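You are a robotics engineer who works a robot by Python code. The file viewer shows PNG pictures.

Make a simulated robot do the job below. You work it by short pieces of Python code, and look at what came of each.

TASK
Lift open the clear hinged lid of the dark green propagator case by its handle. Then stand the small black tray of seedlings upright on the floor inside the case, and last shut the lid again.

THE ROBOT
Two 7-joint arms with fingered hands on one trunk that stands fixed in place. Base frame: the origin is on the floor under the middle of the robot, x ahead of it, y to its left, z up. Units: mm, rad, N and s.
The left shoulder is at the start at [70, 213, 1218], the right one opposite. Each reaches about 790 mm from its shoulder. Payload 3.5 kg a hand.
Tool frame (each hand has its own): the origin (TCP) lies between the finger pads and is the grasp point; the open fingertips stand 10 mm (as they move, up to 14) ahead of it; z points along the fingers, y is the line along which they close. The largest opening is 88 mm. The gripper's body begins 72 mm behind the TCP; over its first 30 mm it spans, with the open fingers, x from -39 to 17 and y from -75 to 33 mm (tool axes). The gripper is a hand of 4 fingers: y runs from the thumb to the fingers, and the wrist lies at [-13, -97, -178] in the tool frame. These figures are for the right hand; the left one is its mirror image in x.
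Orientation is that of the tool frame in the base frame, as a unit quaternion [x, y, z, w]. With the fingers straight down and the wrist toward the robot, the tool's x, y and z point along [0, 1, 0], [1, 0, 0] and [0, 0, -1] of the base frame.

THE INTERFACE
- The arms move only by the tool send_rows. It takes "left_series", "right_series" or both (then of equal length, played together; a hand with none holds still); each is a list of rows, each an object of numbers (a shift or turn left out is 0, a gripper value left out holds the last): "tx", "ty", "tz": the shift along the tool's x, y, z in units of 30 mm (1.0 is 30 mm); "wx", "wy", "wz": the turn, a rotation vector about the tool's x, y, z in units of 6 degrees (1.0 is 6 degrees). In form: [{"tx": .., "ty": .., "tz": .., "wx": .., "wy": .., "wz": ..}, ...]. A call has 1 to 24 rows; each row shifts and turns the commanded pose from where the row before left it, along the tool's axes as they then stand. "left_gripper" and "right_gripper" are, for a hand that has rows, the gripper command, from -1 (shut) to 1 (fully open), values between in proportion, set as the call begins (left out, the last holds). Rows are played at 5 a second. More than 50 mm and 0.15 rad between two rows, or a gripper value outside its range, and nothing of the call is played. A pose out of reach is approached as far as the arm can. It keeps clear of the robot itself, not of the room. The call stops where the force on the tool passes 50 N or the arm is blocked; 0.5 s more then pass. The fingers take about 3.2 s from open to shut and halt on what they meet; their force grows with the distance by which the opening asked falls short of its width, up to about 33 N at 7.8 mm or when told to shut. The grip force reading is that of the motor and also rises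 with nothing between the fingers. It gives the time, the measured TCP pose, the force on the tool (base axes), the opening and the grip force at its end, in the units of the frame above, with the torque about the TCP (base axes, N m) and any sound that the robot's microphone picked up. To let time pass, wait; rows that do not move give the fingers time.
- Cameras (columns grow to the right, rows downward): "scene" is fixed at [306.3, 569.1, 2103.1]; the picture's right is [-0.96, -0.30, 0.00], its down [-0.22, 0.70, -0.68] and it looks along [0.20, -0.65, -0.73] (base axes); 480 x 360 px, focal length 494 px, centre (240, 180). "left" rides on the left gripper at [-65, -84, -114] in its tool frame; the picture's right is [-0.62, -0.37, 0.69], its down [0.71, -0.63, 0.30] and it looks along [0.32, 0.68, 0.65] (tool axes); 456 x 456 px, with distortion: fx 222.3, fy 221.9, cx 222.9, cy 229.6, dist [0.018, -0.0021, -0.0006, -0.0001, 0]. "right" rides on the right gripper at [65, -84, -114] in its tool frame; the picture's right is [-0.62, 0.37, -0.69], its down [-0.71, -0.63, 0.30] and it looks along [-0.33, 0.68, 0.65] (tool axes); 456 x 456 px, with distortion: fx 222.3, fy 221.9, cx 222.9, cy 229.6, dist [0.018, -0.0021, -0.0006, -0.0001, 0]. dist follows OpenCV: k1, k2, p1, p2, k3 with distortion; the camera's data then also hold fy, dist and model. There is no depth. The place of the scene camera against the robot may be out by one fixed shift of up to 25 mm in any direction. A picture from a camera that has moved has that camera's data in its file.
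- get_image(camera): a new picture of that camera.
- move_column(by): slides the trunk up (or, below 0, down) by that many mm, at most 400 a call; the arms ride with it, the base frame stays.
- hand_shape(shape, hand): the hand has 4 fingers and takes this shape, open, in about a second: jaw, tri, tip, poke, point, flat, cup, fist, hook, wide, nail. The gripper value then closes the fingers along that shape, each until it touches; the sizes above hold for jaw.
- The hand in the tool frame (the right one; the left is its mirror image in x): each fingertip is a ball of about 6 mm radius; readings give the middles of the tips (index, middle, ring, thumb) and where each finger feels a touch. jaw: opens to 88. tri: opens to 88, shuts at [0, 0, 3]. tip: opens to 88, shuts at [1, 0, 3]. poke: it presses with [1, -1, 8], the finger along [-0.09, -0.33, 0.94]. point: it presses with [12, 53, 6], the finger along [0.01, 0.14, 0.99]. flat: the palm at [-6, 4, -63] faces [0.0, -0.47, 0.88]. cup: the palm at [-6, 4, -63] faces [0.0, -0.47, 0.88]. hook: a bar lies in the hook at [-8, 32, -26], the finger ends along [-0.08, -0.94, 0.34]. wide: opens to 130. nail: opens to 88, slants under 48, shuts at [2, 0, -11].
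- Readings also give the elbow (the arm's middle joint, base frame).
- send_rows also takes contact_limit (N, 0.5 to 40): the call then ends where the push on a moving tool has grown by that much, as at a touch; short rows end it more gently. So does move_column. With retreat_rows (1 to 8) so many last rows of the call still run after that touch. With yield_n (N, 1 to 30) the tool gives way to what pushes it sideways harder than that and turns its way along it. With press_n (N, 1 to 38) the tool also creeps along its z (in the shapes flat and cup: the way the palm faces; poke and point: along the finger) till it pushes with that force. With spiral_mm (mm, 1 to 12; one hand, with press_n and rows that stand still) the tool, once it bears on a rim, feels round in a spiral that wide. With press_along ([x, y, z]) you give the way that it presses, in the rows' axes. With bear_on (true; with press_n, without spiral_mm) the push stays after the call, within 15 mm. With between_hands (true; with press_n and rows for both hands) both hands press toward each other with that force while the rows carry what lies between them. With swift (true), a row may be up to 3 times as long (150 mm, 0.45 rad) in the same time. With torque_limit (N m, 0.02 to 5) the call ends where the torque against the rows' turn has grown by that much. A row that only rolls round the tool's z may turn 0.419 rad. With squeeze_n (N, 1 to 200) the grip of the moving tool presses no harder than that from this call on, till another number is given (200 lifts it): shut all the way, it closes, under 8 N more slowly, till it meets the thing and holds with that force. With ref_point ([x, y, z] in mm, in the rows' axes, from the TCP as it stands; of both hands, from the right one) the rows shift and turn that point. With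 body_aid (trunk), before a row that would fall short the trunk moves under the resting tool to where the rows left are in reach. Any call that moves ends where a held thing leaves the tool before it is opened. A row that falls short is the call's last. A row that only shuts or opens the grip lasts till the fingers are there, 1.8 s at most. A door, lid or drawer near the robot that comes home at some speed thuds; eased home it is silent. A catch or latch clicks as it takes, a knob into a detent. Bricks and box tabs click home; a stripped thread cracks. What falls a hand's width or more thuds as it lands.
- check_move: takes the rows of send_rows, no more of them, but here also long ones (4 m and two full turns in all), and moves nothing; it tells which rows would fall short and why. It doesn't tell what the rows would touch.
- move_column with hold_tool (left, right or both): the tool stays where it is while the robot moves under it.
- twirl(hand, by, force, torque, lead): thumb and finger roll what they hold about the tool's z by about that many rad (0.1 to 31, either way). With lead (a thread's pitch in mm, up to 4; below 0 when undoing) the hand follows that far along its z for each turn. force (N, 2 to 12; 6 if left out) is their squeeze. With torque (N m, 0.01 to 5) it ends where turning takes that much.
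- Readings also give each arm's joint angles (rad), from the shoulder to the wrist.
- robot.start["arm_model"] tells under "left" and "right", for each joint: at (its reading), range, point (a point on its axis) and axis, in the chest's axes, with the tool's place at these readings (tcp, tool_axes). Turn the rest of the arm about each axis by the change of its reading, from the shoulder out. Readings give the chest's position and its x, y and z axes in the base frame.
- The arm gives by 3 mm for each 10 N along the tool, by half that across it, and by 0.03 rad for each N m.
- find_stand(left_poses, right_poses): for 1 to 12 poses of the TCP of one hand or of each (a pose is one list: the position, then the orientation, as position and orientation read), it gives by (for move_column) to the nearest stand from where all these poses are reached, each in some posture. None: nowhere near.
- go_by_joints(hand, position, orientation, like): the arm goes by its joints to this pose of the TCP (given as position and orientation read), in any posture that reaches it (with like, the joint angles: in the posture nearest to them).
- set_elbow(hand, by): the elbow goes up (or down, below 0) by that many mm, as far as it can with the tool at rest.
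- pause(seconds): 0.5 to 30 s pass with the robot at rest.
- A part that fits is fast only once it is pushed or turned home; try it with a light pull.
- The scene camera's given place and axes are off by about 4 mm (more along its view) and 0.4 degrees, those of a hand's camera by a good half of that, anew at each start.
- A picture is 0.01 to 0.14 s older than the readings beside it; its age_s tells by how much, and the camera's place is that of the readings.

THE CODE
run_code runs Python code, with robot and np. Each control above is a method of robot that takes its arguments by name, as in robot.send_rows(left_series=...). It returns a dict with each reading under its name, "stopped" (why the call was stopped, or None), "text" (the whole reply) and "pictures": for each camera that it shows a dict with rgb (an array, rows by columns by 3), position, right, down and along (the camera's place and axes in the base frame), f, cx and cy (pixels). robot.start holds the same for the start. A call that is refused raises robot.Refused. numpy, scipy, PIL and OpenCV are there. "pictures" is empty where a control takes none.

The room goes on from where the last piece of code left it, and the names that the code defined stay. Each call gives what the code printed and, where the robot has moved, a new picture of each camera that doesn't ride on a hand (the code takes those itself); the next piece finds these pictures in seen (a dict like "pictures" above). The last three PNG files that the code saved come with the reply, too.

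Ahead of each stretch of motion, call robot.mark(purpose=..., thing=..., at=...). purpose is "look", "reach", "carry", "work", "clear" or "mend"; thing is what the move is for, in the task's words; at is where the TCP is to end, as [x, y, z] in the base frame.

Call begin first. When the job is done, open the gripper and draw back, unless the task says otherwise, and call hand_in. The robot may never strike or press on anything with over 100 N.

Request:
begin()

```text
The code runs in /workdir/runs/start0.
t: 0.0
left_position: [465.9, -50.4, 1336.4]
left_orientation: [0.708, 0.707, -0.001, -0.001]
left_wrist_force: [0.4, -0.3, -0.1]
left_wrist_torque: [0.01, -0.03, -0.01]
left_finger_gap: 87.4
left_grasp_force: 0.0
left_shape: jaw
left_fingertips: [[-5.0, 49.7, 1.2], [9.2, 50.1, 3.0], [22.3, 50.0, 0.3], [0.6, -49.9, 1.3]]
left_joint angles: [2.784, -0.169, 1.082, 1.166, 1.257, -0.74, -0.258]
left_elbow: [184.8, 140.4, 1480.2]
right_position: [320.3, -426.5, 1326.8]
right_orientation: [0.707, 0.707, 0.0, -0.002]
right_wrist_force: [0.8, -0.1, -0.1]
right_wrist_torque: [0.0, -0.01, -0.03]
right_finger_gap: 87.5
right_grasp_force: 0.1
right_shape: jaw
right_fingertips: [[4.5, 49.1, 2.3], [-9.0, 50.0, 3.2], [-22.8, 50.4, 0.1], [0.2, -50.5, 0.8]]
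right_joint angles: [2.962, -0.105, -1.471, 1.737, -1.417, -0.726, -0.082]
right_elbow: [128.6, -210.1, 1508.7]
trunk travel left (down, up): [-782.0, 58.0]
chest position: [3.0, -2.3, 1219.7]
chest axes: [[1.0, -0.0002, -0.0019], [0.0002, 1.0, 0.0014], [0.0019, -0.0014, 1.0]]
at 0 s; pictures: scene
```

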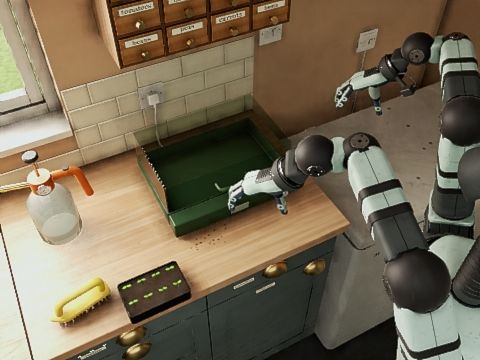

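```python
from PIL import Image
import json
def save(p,name,scale=1,box=None):
    im=Image.fromarray(np.asarray(p['rgb']).astype(np.uint8))
    if box: im=im.crop(box)
    im=im.resize((int(im.width*scale),int(im.height*scale)),Image.LANCZOS)
    im.save(name)
print(robot.start.keys())
print(robot.start['arm_model'])
P={}
for c in ['scene','left','right']:
    r=robot.get_image(camera=c)
    p=r['pictures'][c]; P[c]=p
    print(c,{k:v for k,v in p.items() if k!='rgb'})
    save(p,c+'.png',3 if c=='scene' else 2)
```

```text
dict_keys(['stopped', 'text', 't', 'left_position', 'left_orientation', 'left_wrist_force', 'left_wrist_torque', 'left_finger_gap', 'left_grasp_force', 'left_shape', 'left_fingertips', 'left_joint angles', 'left_elbow', 'right_position', 'right_orientation', 'right_wrist_force', 'right_wrist_torque', 'right_finger_gap', 'right_grasp_force', 'right_shape', 'right_fingertips', 'right_joint angles', 'right_elbow', 'trunk travel left (down, up)', 'chest position', 'chest axes', 'pictures', 'arm_model'])
{'left': {'at': [2.78432, -0.16842, 1.08193, 1.16623, 1.25629, -0.73967, -0.25813], 'range': [[-1.15192, 2.96706], [-0.40143, 2.56563], [-2.56563, 2.56563], [0.03491, 2.51327], [-1.46608, 1.46608], [-2.00713, 2.00713], [-3.00197, 3.00197]], 'point': [[67.7, 147.1, 0.1], [67.7, 214.6, 0.0], [98.0, 199.9, 81.8], [180.1, 140.3, 264.1], [294.0, -46.1, 311.4], [363.8, -33.6, 297.3], [397.0, -33.7, 253.5]], 'axis': [[0.0, -1.0, 0.0014], [-0.9375, 0.0005, 0.3479], [-0.343, 0.1664, -0.9245], [0.8551, 0.4627, -0.234], [0.1622, 0.1899, 0.9683], [0.2038, -0.9666, 0.1554], [-0.6039, 0.0008, 0.7971]], 'slides': [False, False, False, False, False, False, False], 'tcp': [461.1, -46.4, 119.7], 'tool_axes': [[-0.0003, 1.0, -0.0013], [1.0, 0.0003, 0.0026], [0.0026, -0.0013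, -1.0]]}, 'right': {'at': [2.96252, -0.10455, -1.47114, 1.73695, -1.41668, -0.72693, -0.08186], 'range': [[-1.15192, 2.96706], [-0.40143, 2.56563], [-2.56563, 2.56563], [0.03491, 2.51327], [-1.46608, 1.46608], [-2.00713, 2.00713], [-3.00197, 3.00197]], 'point': [[67.7, -143.7, 0.5], [67.7, -211.2, 0.6], [83.2, -201.8, 87.2], [122.8, -208.6, 291.9], [147.3, -430.4, 303.2], [218.1, -434.4, 289.0], [251.3, -434.5, 245.2]], 'axis': [[0.0, -1.0, 0.0014], [0.9843, -0.0002, -0.1763], [0.1753, 0.1057, 0.9788], [0.9776, 0.0987, -0.1858], [-0.1921, 0.0594, -0.9796], [-0.0654, -0.9967, -0.0476], [0.604, -0.0016, -0.797]], 'slides': [False, False, False, False, False, False, False], 'tcp': [315.5, -422.2, 111.5], 'tool_axes': [[0.0002, 1.0, -0.0018], [1.0, -0.0002, 0.0027], [0.0027, -0.0018, -1.0]]}}
scene {'position': array([ 306.3,  569.1, 2103.1]), 'right': array([-0.9554, -0.2953,  0.    ]), 'down': array([-0.2166,  0.7008, -0.6797]), 'along': array([ 0.2007, -0.6493, -0.7335]), 'f': 494.5, 'cx': 240.0, 'cy': 180.0, 'age_s': 0.036}
left {'position': array([ 382.5, -116.3, 1448. ]), 'right': array([-0.3675, -0.6191, -0.6941]), 'down': array([-0.6311,  0.7141, -0.3029]), 'along': array([ 0.6832,  0.3267, -0.6531]), 'f': 222.3, 'cx': 222.9, 'cy': 229.6, 'fy': 221.9, 'dist': array([ 0.018 , -0.0021, -0.0006, -0.0001,  0.    ]), 'model': 'radial', 'age_s': 0.031}
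right {'position': array([ 236.6, -362.3, 1441.4]), 'right': array([ 0.369 , -0.6201,  0.6924]), 'down': array([-0.6306, -0.7143, -0.3036]), 'along': array([ 0.6829, -0.3245, -0.6546]), 'f': 222.3, 'cx': 222.9, 'cy': 229.6, 'fy': 221.9, 'dist': array([ 0.018 , -0.0021, -0.0006, -0.0001,  0.    ]), 'model': 'radial', 'age_s': 0.021}
at 0 s; pictures: scene.png, left.png, right.png
```

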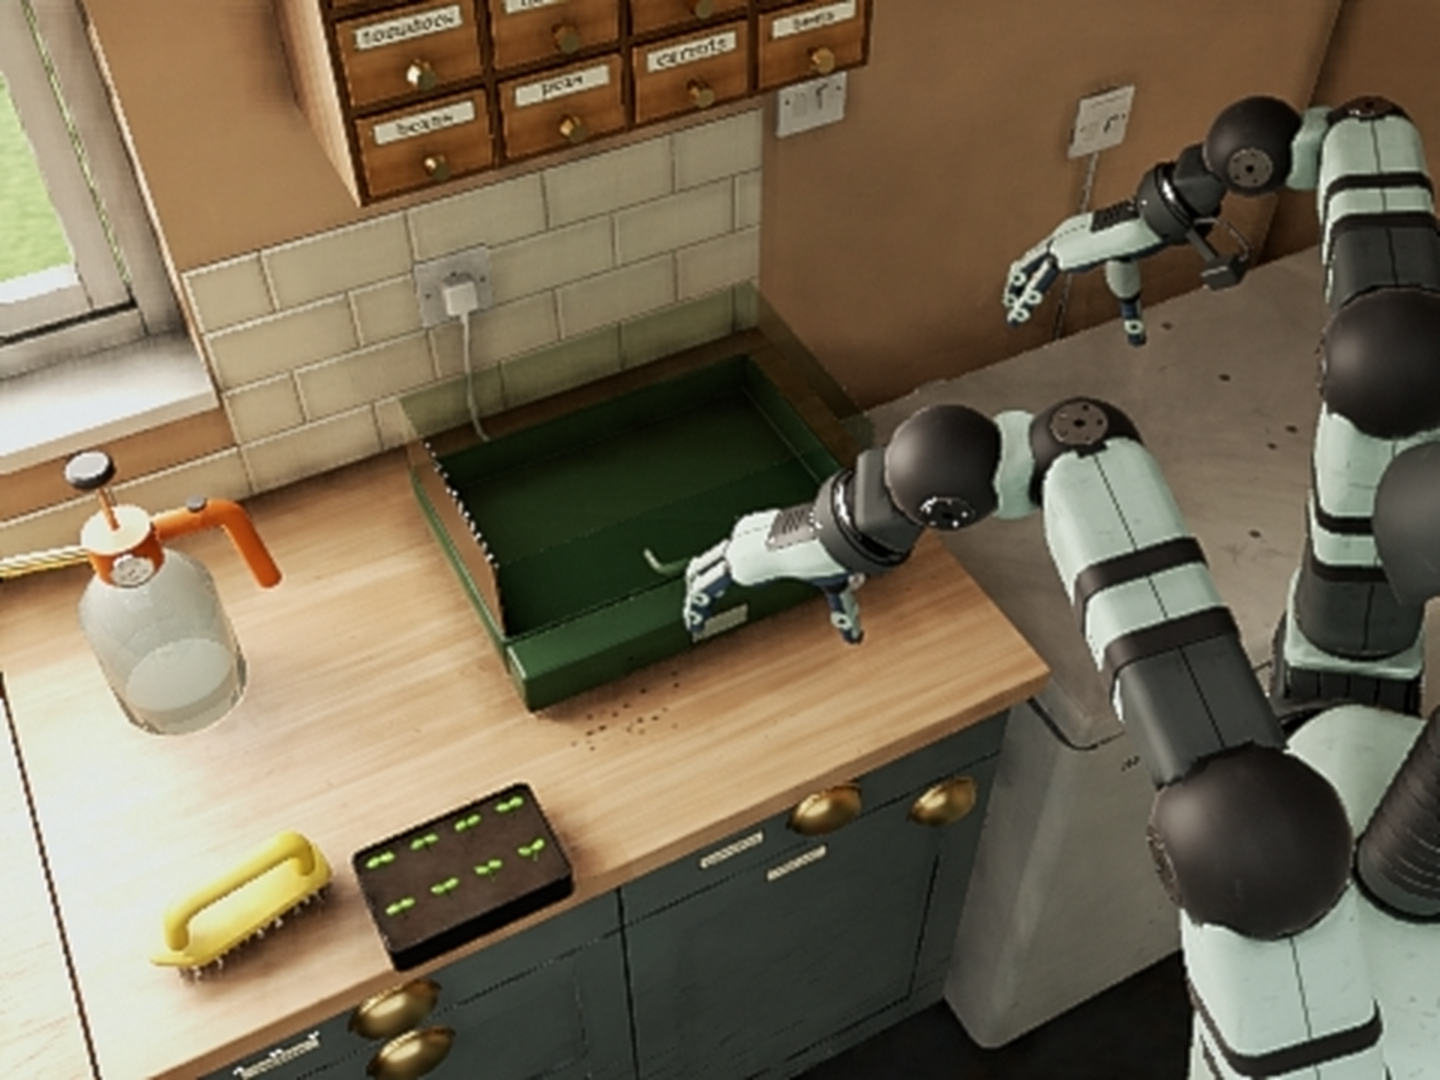

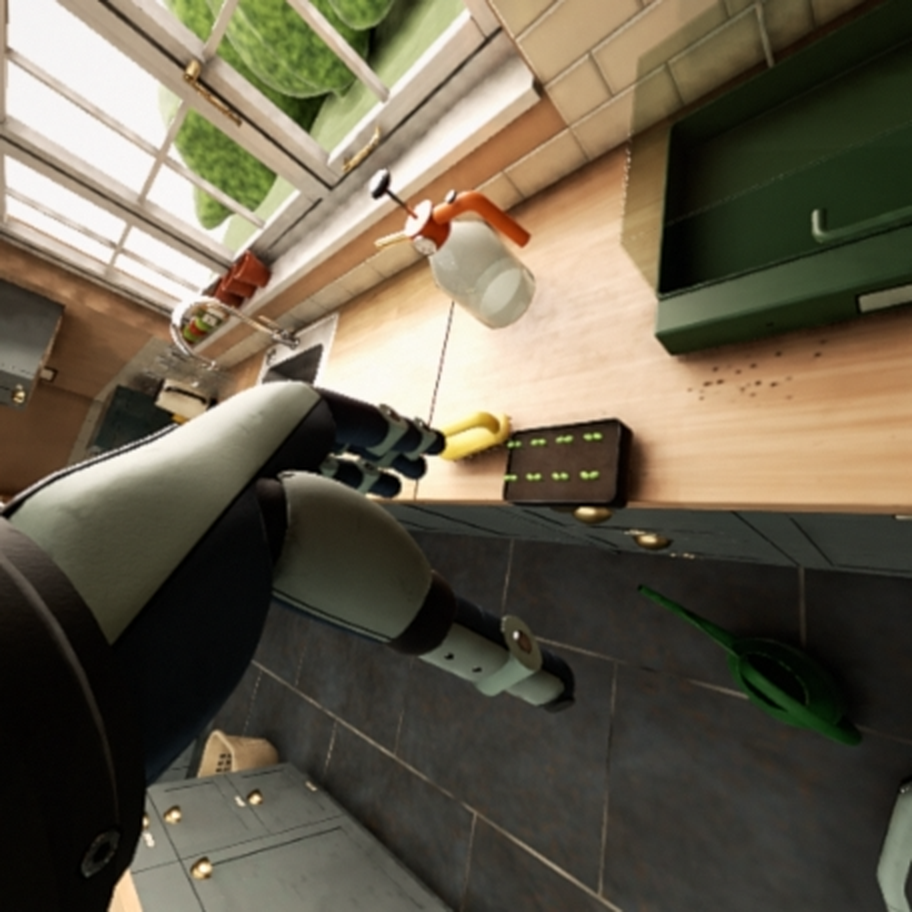

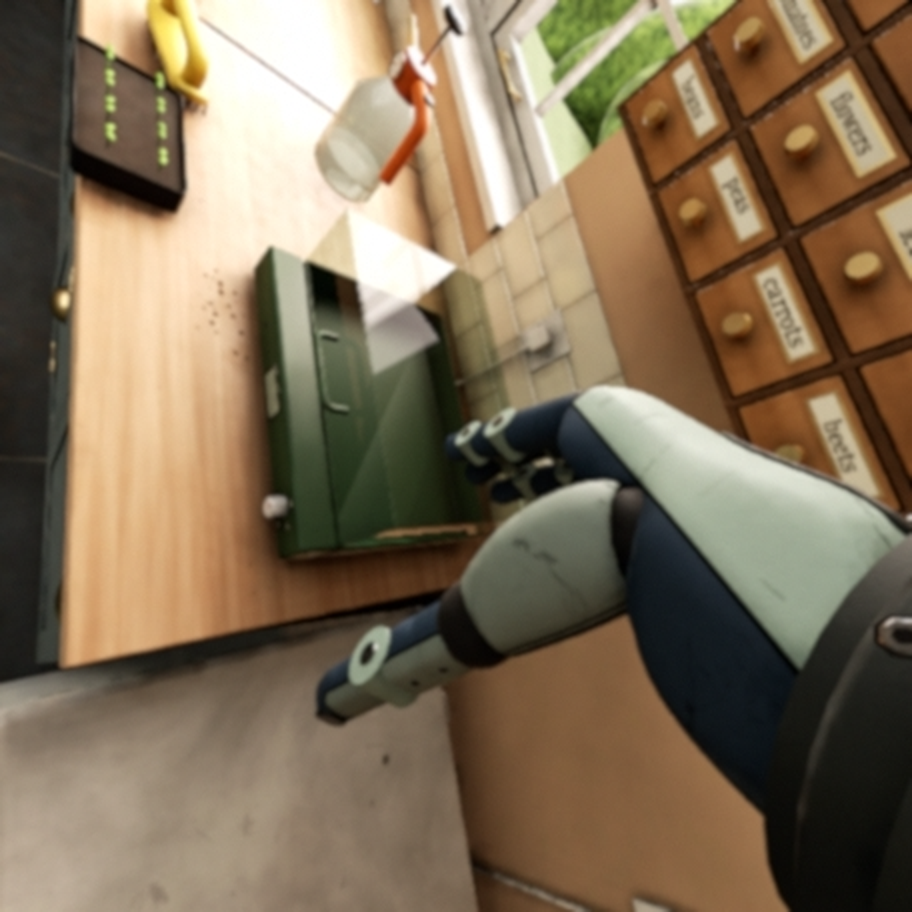

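```python
import cv2
from PIL import ImageDraw
def avg(c,n=8):
    ims=[]
    for i in range(n):
        p=robot.get_image(camera=c)['pictures'][c]; ims.append(np.asarray(p['rgb']).astype(float))
    p=dict(p); p['rgb']=np.mean(ims,0); return p
def zoom(p,name,box,scale,gamma=1.0,grid=10,pts=None,lines=None):
    a=np.asarray(p['rgb']).astype(float)
    a=255*(a/255)**gamma
    im=Image.fromarray(a.clip(0,255).astype(np.uint8)).crop(box)
    im=im.resize((int(im.width*scale),int(im.height*scale)),Image.BICUBIC)
    d=ImageDraw.Draw(im)
    f=lambda u,v:((u+0.5-box[0])*scale,(v+0.5-box[1])*scale)
    if grid:
        for u in range((box[0]//grid+1)*grid,box[2],grid):
            x=f(u,0)[0]; d.line([(x,0),(x,8)],fill=(255,255,0)); d.text((x+2,8),str(u),fill=(255,255,0))
        for v in range((box[1]//grid+1)*grid,box[3],grid):
            y=f(0,v)[1]; d.line([(0,y),(8,y)],fill=(255,255,0)); d.text((10,y-5),str(v),fill=(255,255,0))
        for u in range((box[0]//grid+1)*grid,box[2],grid):
            for v in range((box[1]//grid+1)*grid,box[3],grid):
                x,y=f(u,v); d.point([(x,y),(x+1,y),(x,y+1),(x+1,y+1)],fill=(255,0,255))
    for q in (pts or []):
        x,y=f(*q); d.ellipse([x-3,y-3,x+3,y+3],outline=(255,0,0))
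    for l in (lines or []):
        d.line([f(*q) for q in l],fill=(255,0,0))
    im.save(name)
A={c:avg(c) for c in ['scene','left','right']}
zoom(A['scene'],'a.png',(120,80,310,250),6,0.7)
zoom(A['left'],'b.png',(290,0,456,190),6,0.7)
zoom(A['right'],'c.png',(110,90,270,300),6,0.7)
```

```text
at 0 s; pictures: a.png, b.png, c.png
```

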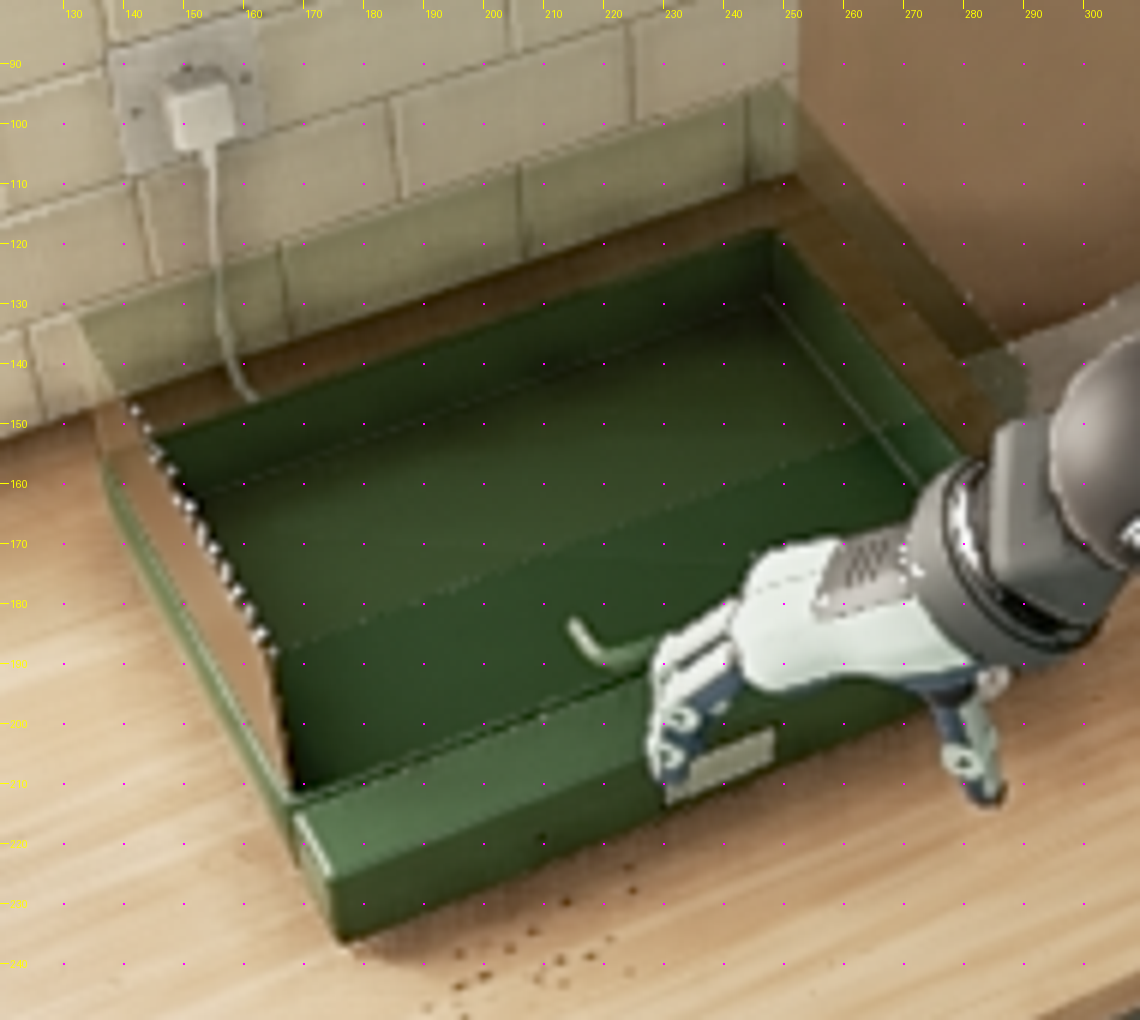

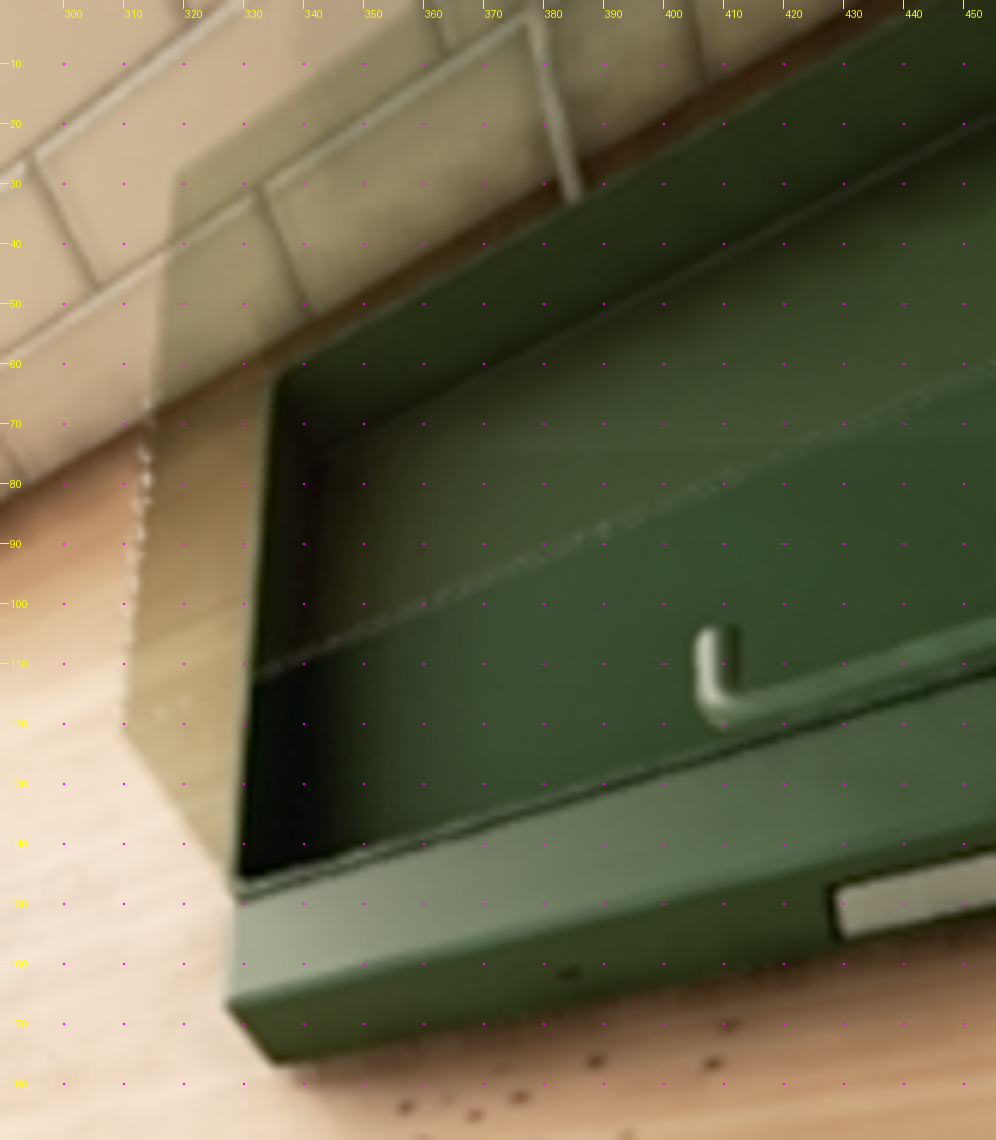

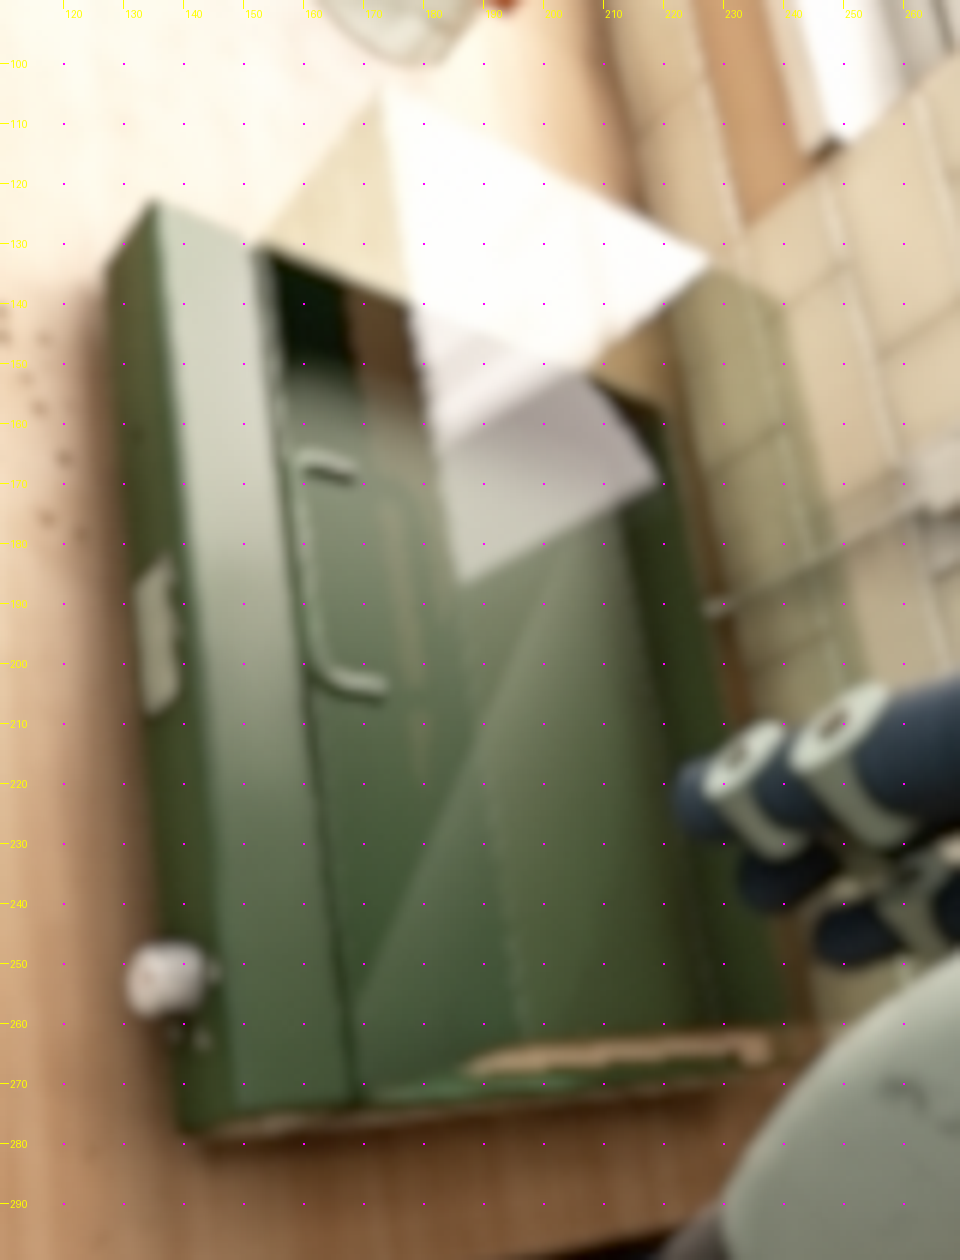

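```python
from scipy.spatial.transform import Rotation as Rot
from scipy.optimize import least_squares
np.set_printoptions(precision=2,suppress=True,linewidth=160)
def K(p): return np.array([[p['f'],0,p['cx']],[0,p.get('fy',p['f']),p['cy']],[0,0,1.]])
def D(p): return np.array(p.get('dist',np.zeros(5)),float)
def ray(p,u,v):
    x,y=cv2.undistortPoints(np.array([[[u,v]]],float),K(p),D(p))[0,0]
    d=x*np.array(p['right'])+y*np.array(p['down'])+np.array(p['along']); return np.array(p['position'],float),d/np.linalg.norm(d)
def proj(p,X):
    X=np.atleast_2d(np.array(X,float))-p['position']
    c=np.stack([X@p['right'],X@p['down'],X@p['along']],1)
    return cv2.projectPoints(c,np.zeros(3),np.zeros(3),K(p),D(p))[0][:,0]
def tri(*obs):
    M=np.zeros((3,3));b=np.zeros(3)
    for p,u,v in obs:
        o,d=ray(p,u,v); N=np.eye(3)-np.outer(d,d); M+=N;b+=N@o
    X=np.linalg.solve(M,b)
    return X,[np.round(proj(p,X)[0]-[u,v],1) for p,u,v in obs]
def onz(p,u,v,z):
    o,d=ray(p,u,v); return o+d*(z-o[2])/d[2]
S,L,R=A['scene'],A['left'],A['right']
print('console FL bottom',tri((S,176.5,236.5),(L,335,177),(R,127,134)))
print('console FL top',tri((S,174.5,226),(L,327,167),(R,135,122.5)))
print('body FL top',tri((S,167.5,213),(L,328,148),(R,151.5,130)))
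print('lid FL top',tri((S,165,188.5),(L,309.5,121),(R,173,104)))
print('lid BL top',tri((S,132.5,132.5),(L,318.5,28.5),(R,240,139.5)))
print('body BL top',tri((S,136,155.5),(L,334,62),(R,220,158)))
print('handle L root',tri((S,214.7,183.3),(L,409,104.5),(R,168.5,168.5)))
print('handle L corner',tri((S,220,189.5),(L,409,118),(R,159.5,166)))
zoom(A['scene'],'a.png',(100,245,210,335),10,0.6)
zoom(A['left'],'b.png',(235,195,335,275),10,0.6)
zoom(A['right'],'c.png',(20,5,120,120),10,0.6)
```

```text
console FL bottom (array([ 743.55, -204.19,  921.41]), [array([-0.8,  0. ]), array([2.2, 0.5]), array([ 0.4, -1.1])])
console FL top (array([ 744.23, -203.85,  972.86]), [array([-0.8, -0.1]), array([2. , 0.6]), array([ 0.3, -1. ])])
body FL top (array([ 779.98, -239.82,  973.53]), [array([-0.4,  0.5]), array([2.3, 0.9]), array([ 1.5, -1.3])])
lid FL top (array([ 775.22, -239.84, 1084.41]), [array([-0.7,  0.2]), array([2.2, 0. ]), array([ 0.3, -1.2])])
lid BL top (array([ 961.06, -423.26, 1085.29]), [array([-0.5,  0.2]), array([ 1.8, -0.3]), array([ 0.4, -0.8])])
body BL top (array([ 973.56, -432.58,  973.31]), [array([-0.8,  0.4]), array([ 2.6, -0.2]), array([ 0.6, -1.2])])
handle L root (array([ 670.17, -348.73, 1025.52]), [array([-0.7,  0.2]), array([2.7, 0.1]), array([ 0.5, -0.8])])
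handle L corner (array([ 649.05, -329.67, 1026.6 ]), [array([-1.3, -0. ]), array([ 4.2, -0.7]), array([-0.4, -1. ])])
at 0 s; pictures: a.png, b.png, c.png
```

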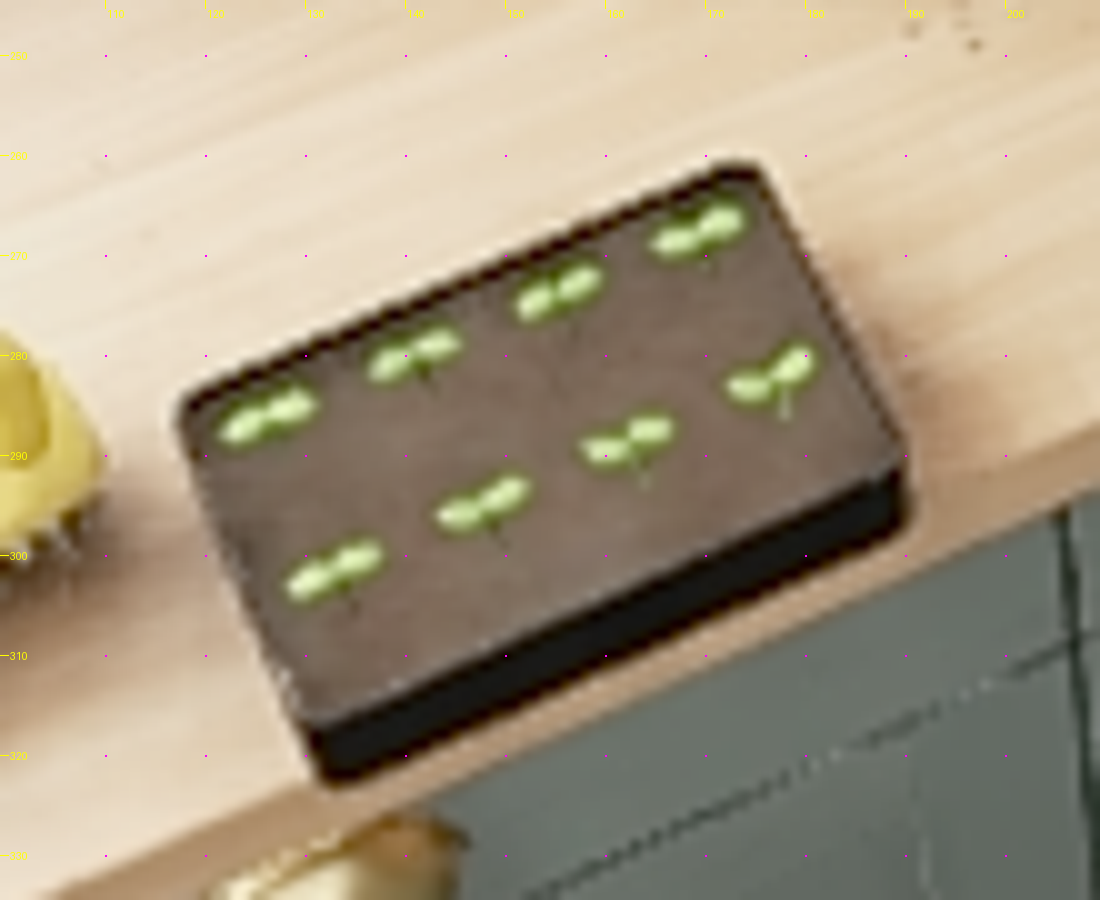

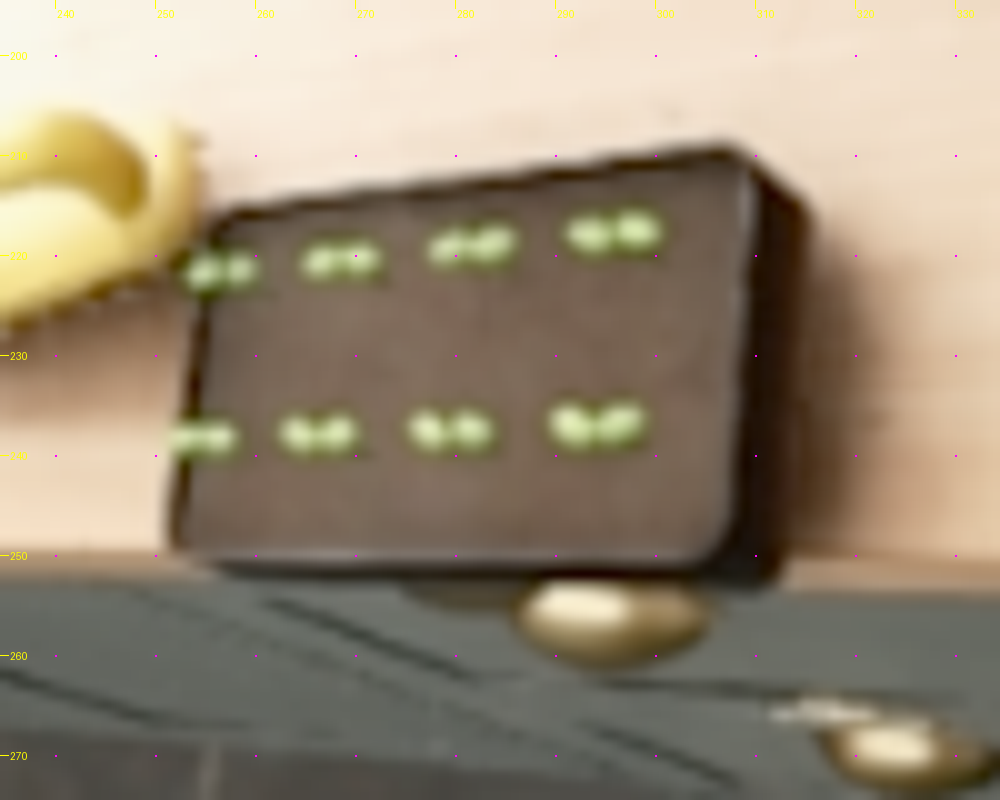

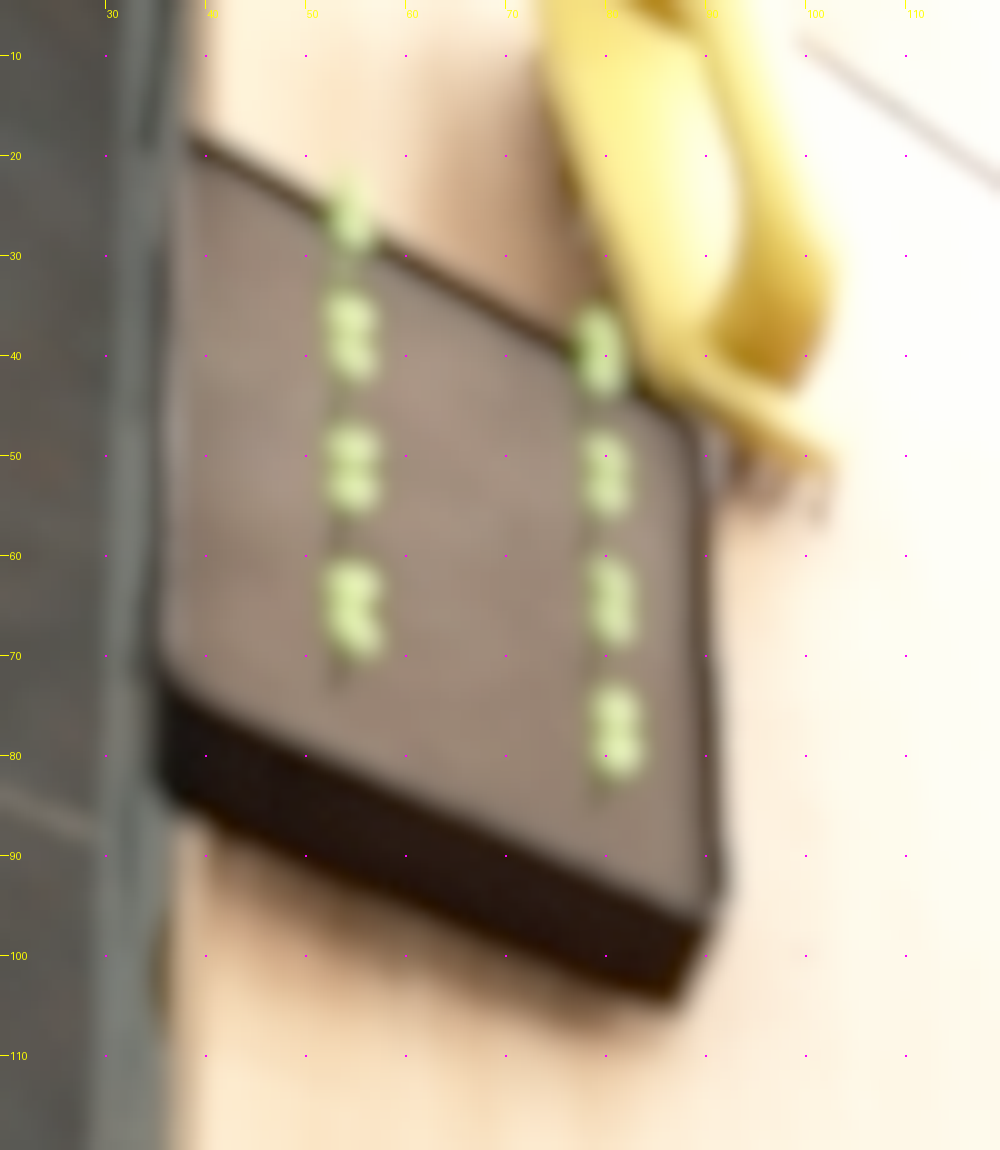

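```python
st=robot.start
def pose(r,h): return np.array(r[h+'_position'],float),Rot.from_quat(r[h+'_orientation'])
def tips(r,h):
    p,Q=pose(r,h); return p+Q.apply(np.array(r[h+'_fingertips']))
tl,tr=tips(st,'left'),tips(st,'right')
print(proj(S,tl),proj(S,tr),proj(L,tl),proj(R,tr))
zoom(S,'a.png',(215,70,400,240),6,0.8,pts=list(proj(S,tl))+list(proj(S,tr)))
zoom(L,'b.png',(160,190,310,370),6,0.6,pts=list(proj(L,tl)))
zoom(R,'c.png',(140,200,300,380),6,0.6,pts=list(proj(R,tr)))
```

```text
[[232.41 199.08]
 [230.09 204.69]
 [228.09 208.62]
 [279.04 212.3 ]] [[333.63 107.91]
 [334.15 104.87]
 [335.1  100.57]
 [374.5  113.91]] [[213.05 221.97]
 [204.39 234.35]
 [193.16 244.15]
 [269.61 343.69]] [[228.84 222.98]
 [237.97 233.97]
 [250.11 243.79]
 [170.53 341.66]]
at 0 s; pictures: a.png, b.png, c.png
```

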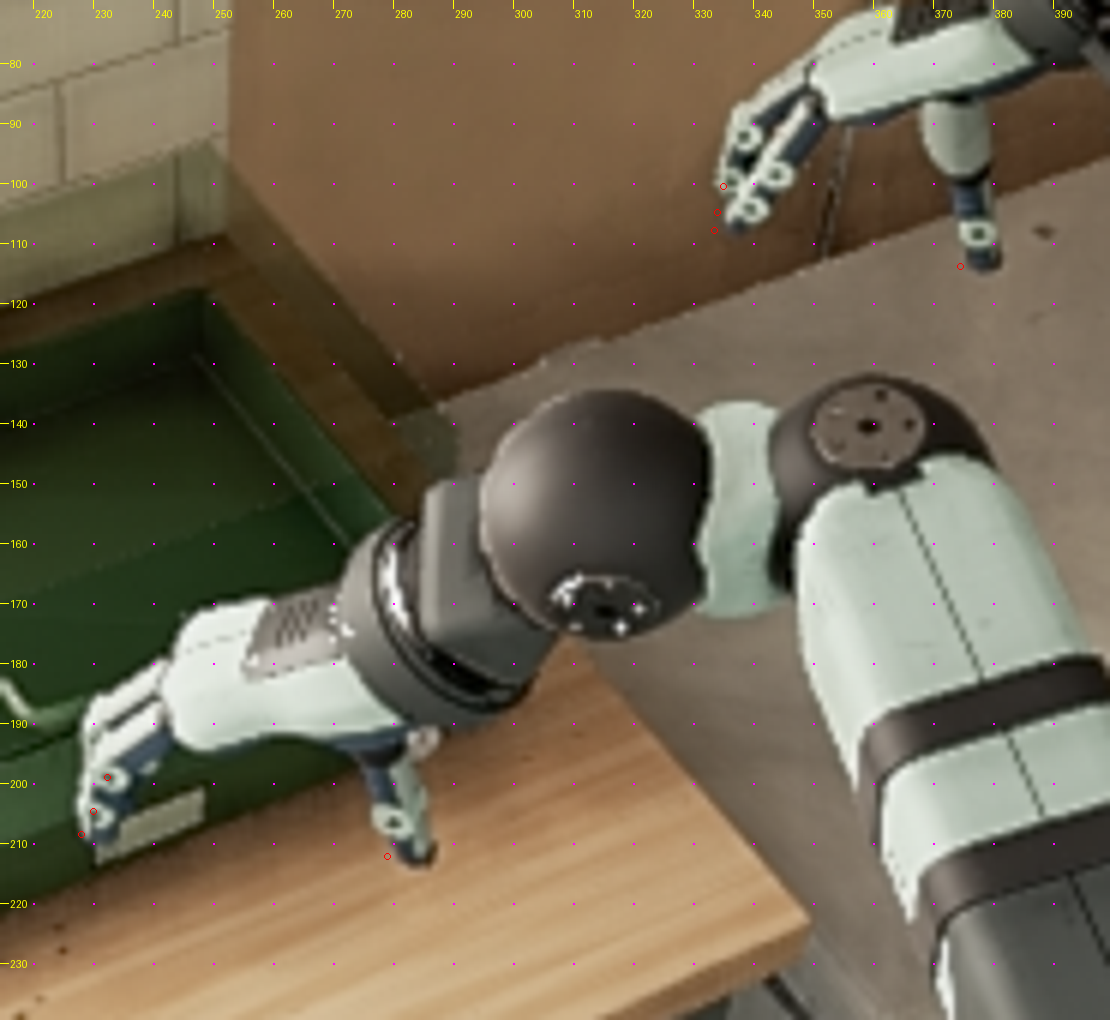

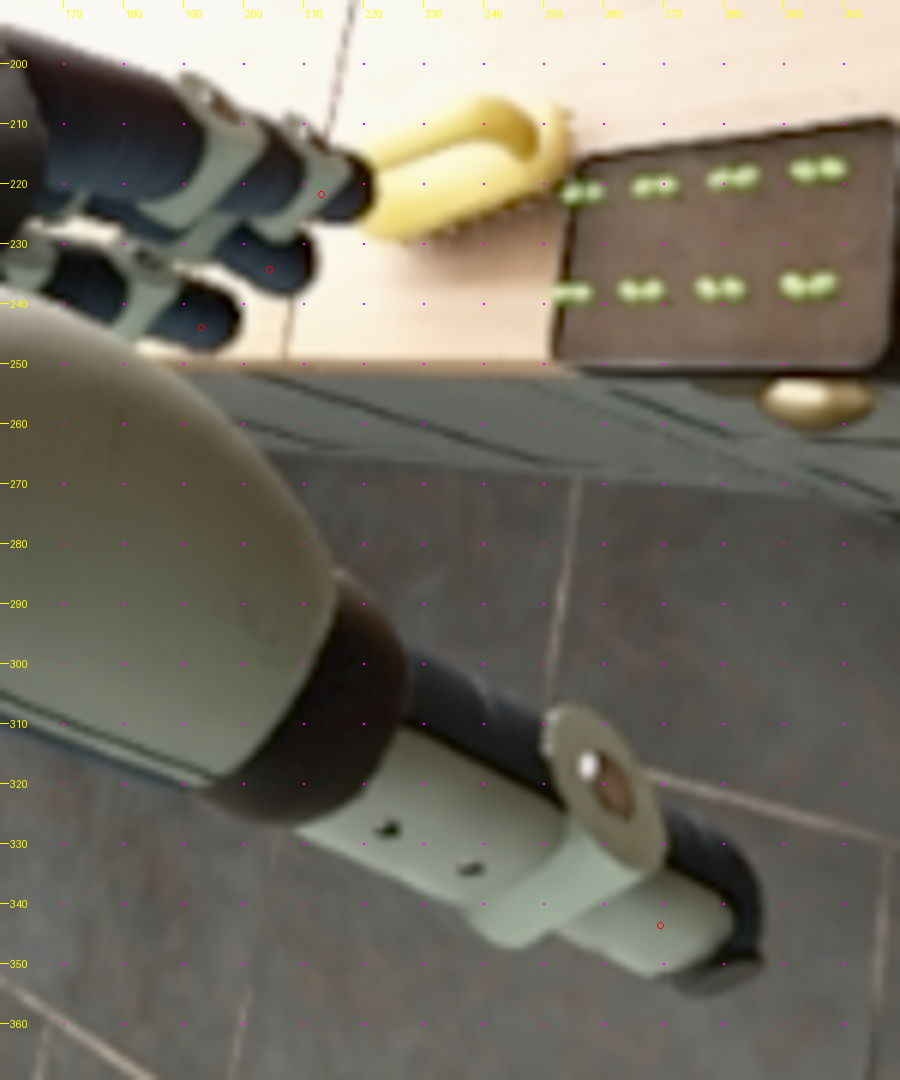

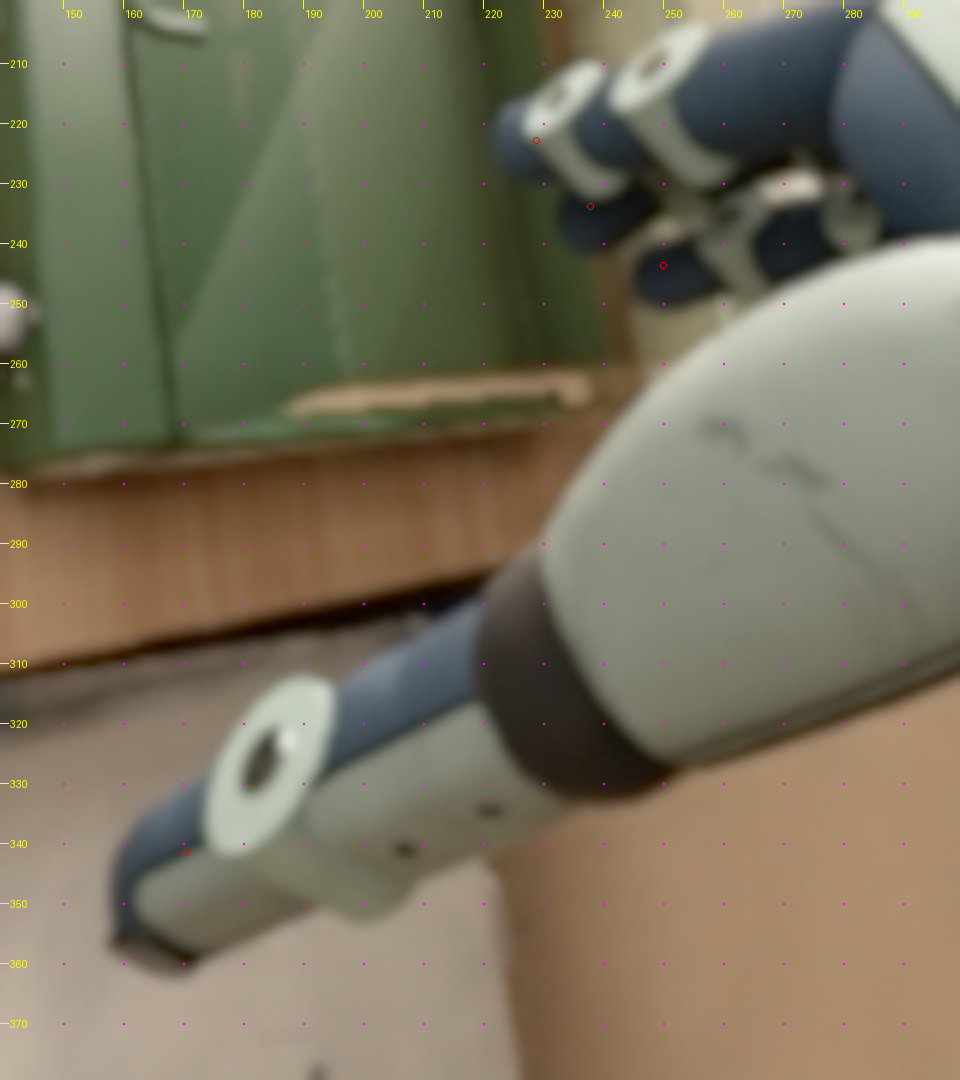

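```python
zoom(S,'a.png',(80,0,300,120),6,0.8)
zoom(R,'b.png',(250,0,456,260),5,0.8)
zoom(S,'c.png',(0,140,130,340),6,0.8)
```

```text
at 0 s; pictures: a.png, b.png, c.png
```

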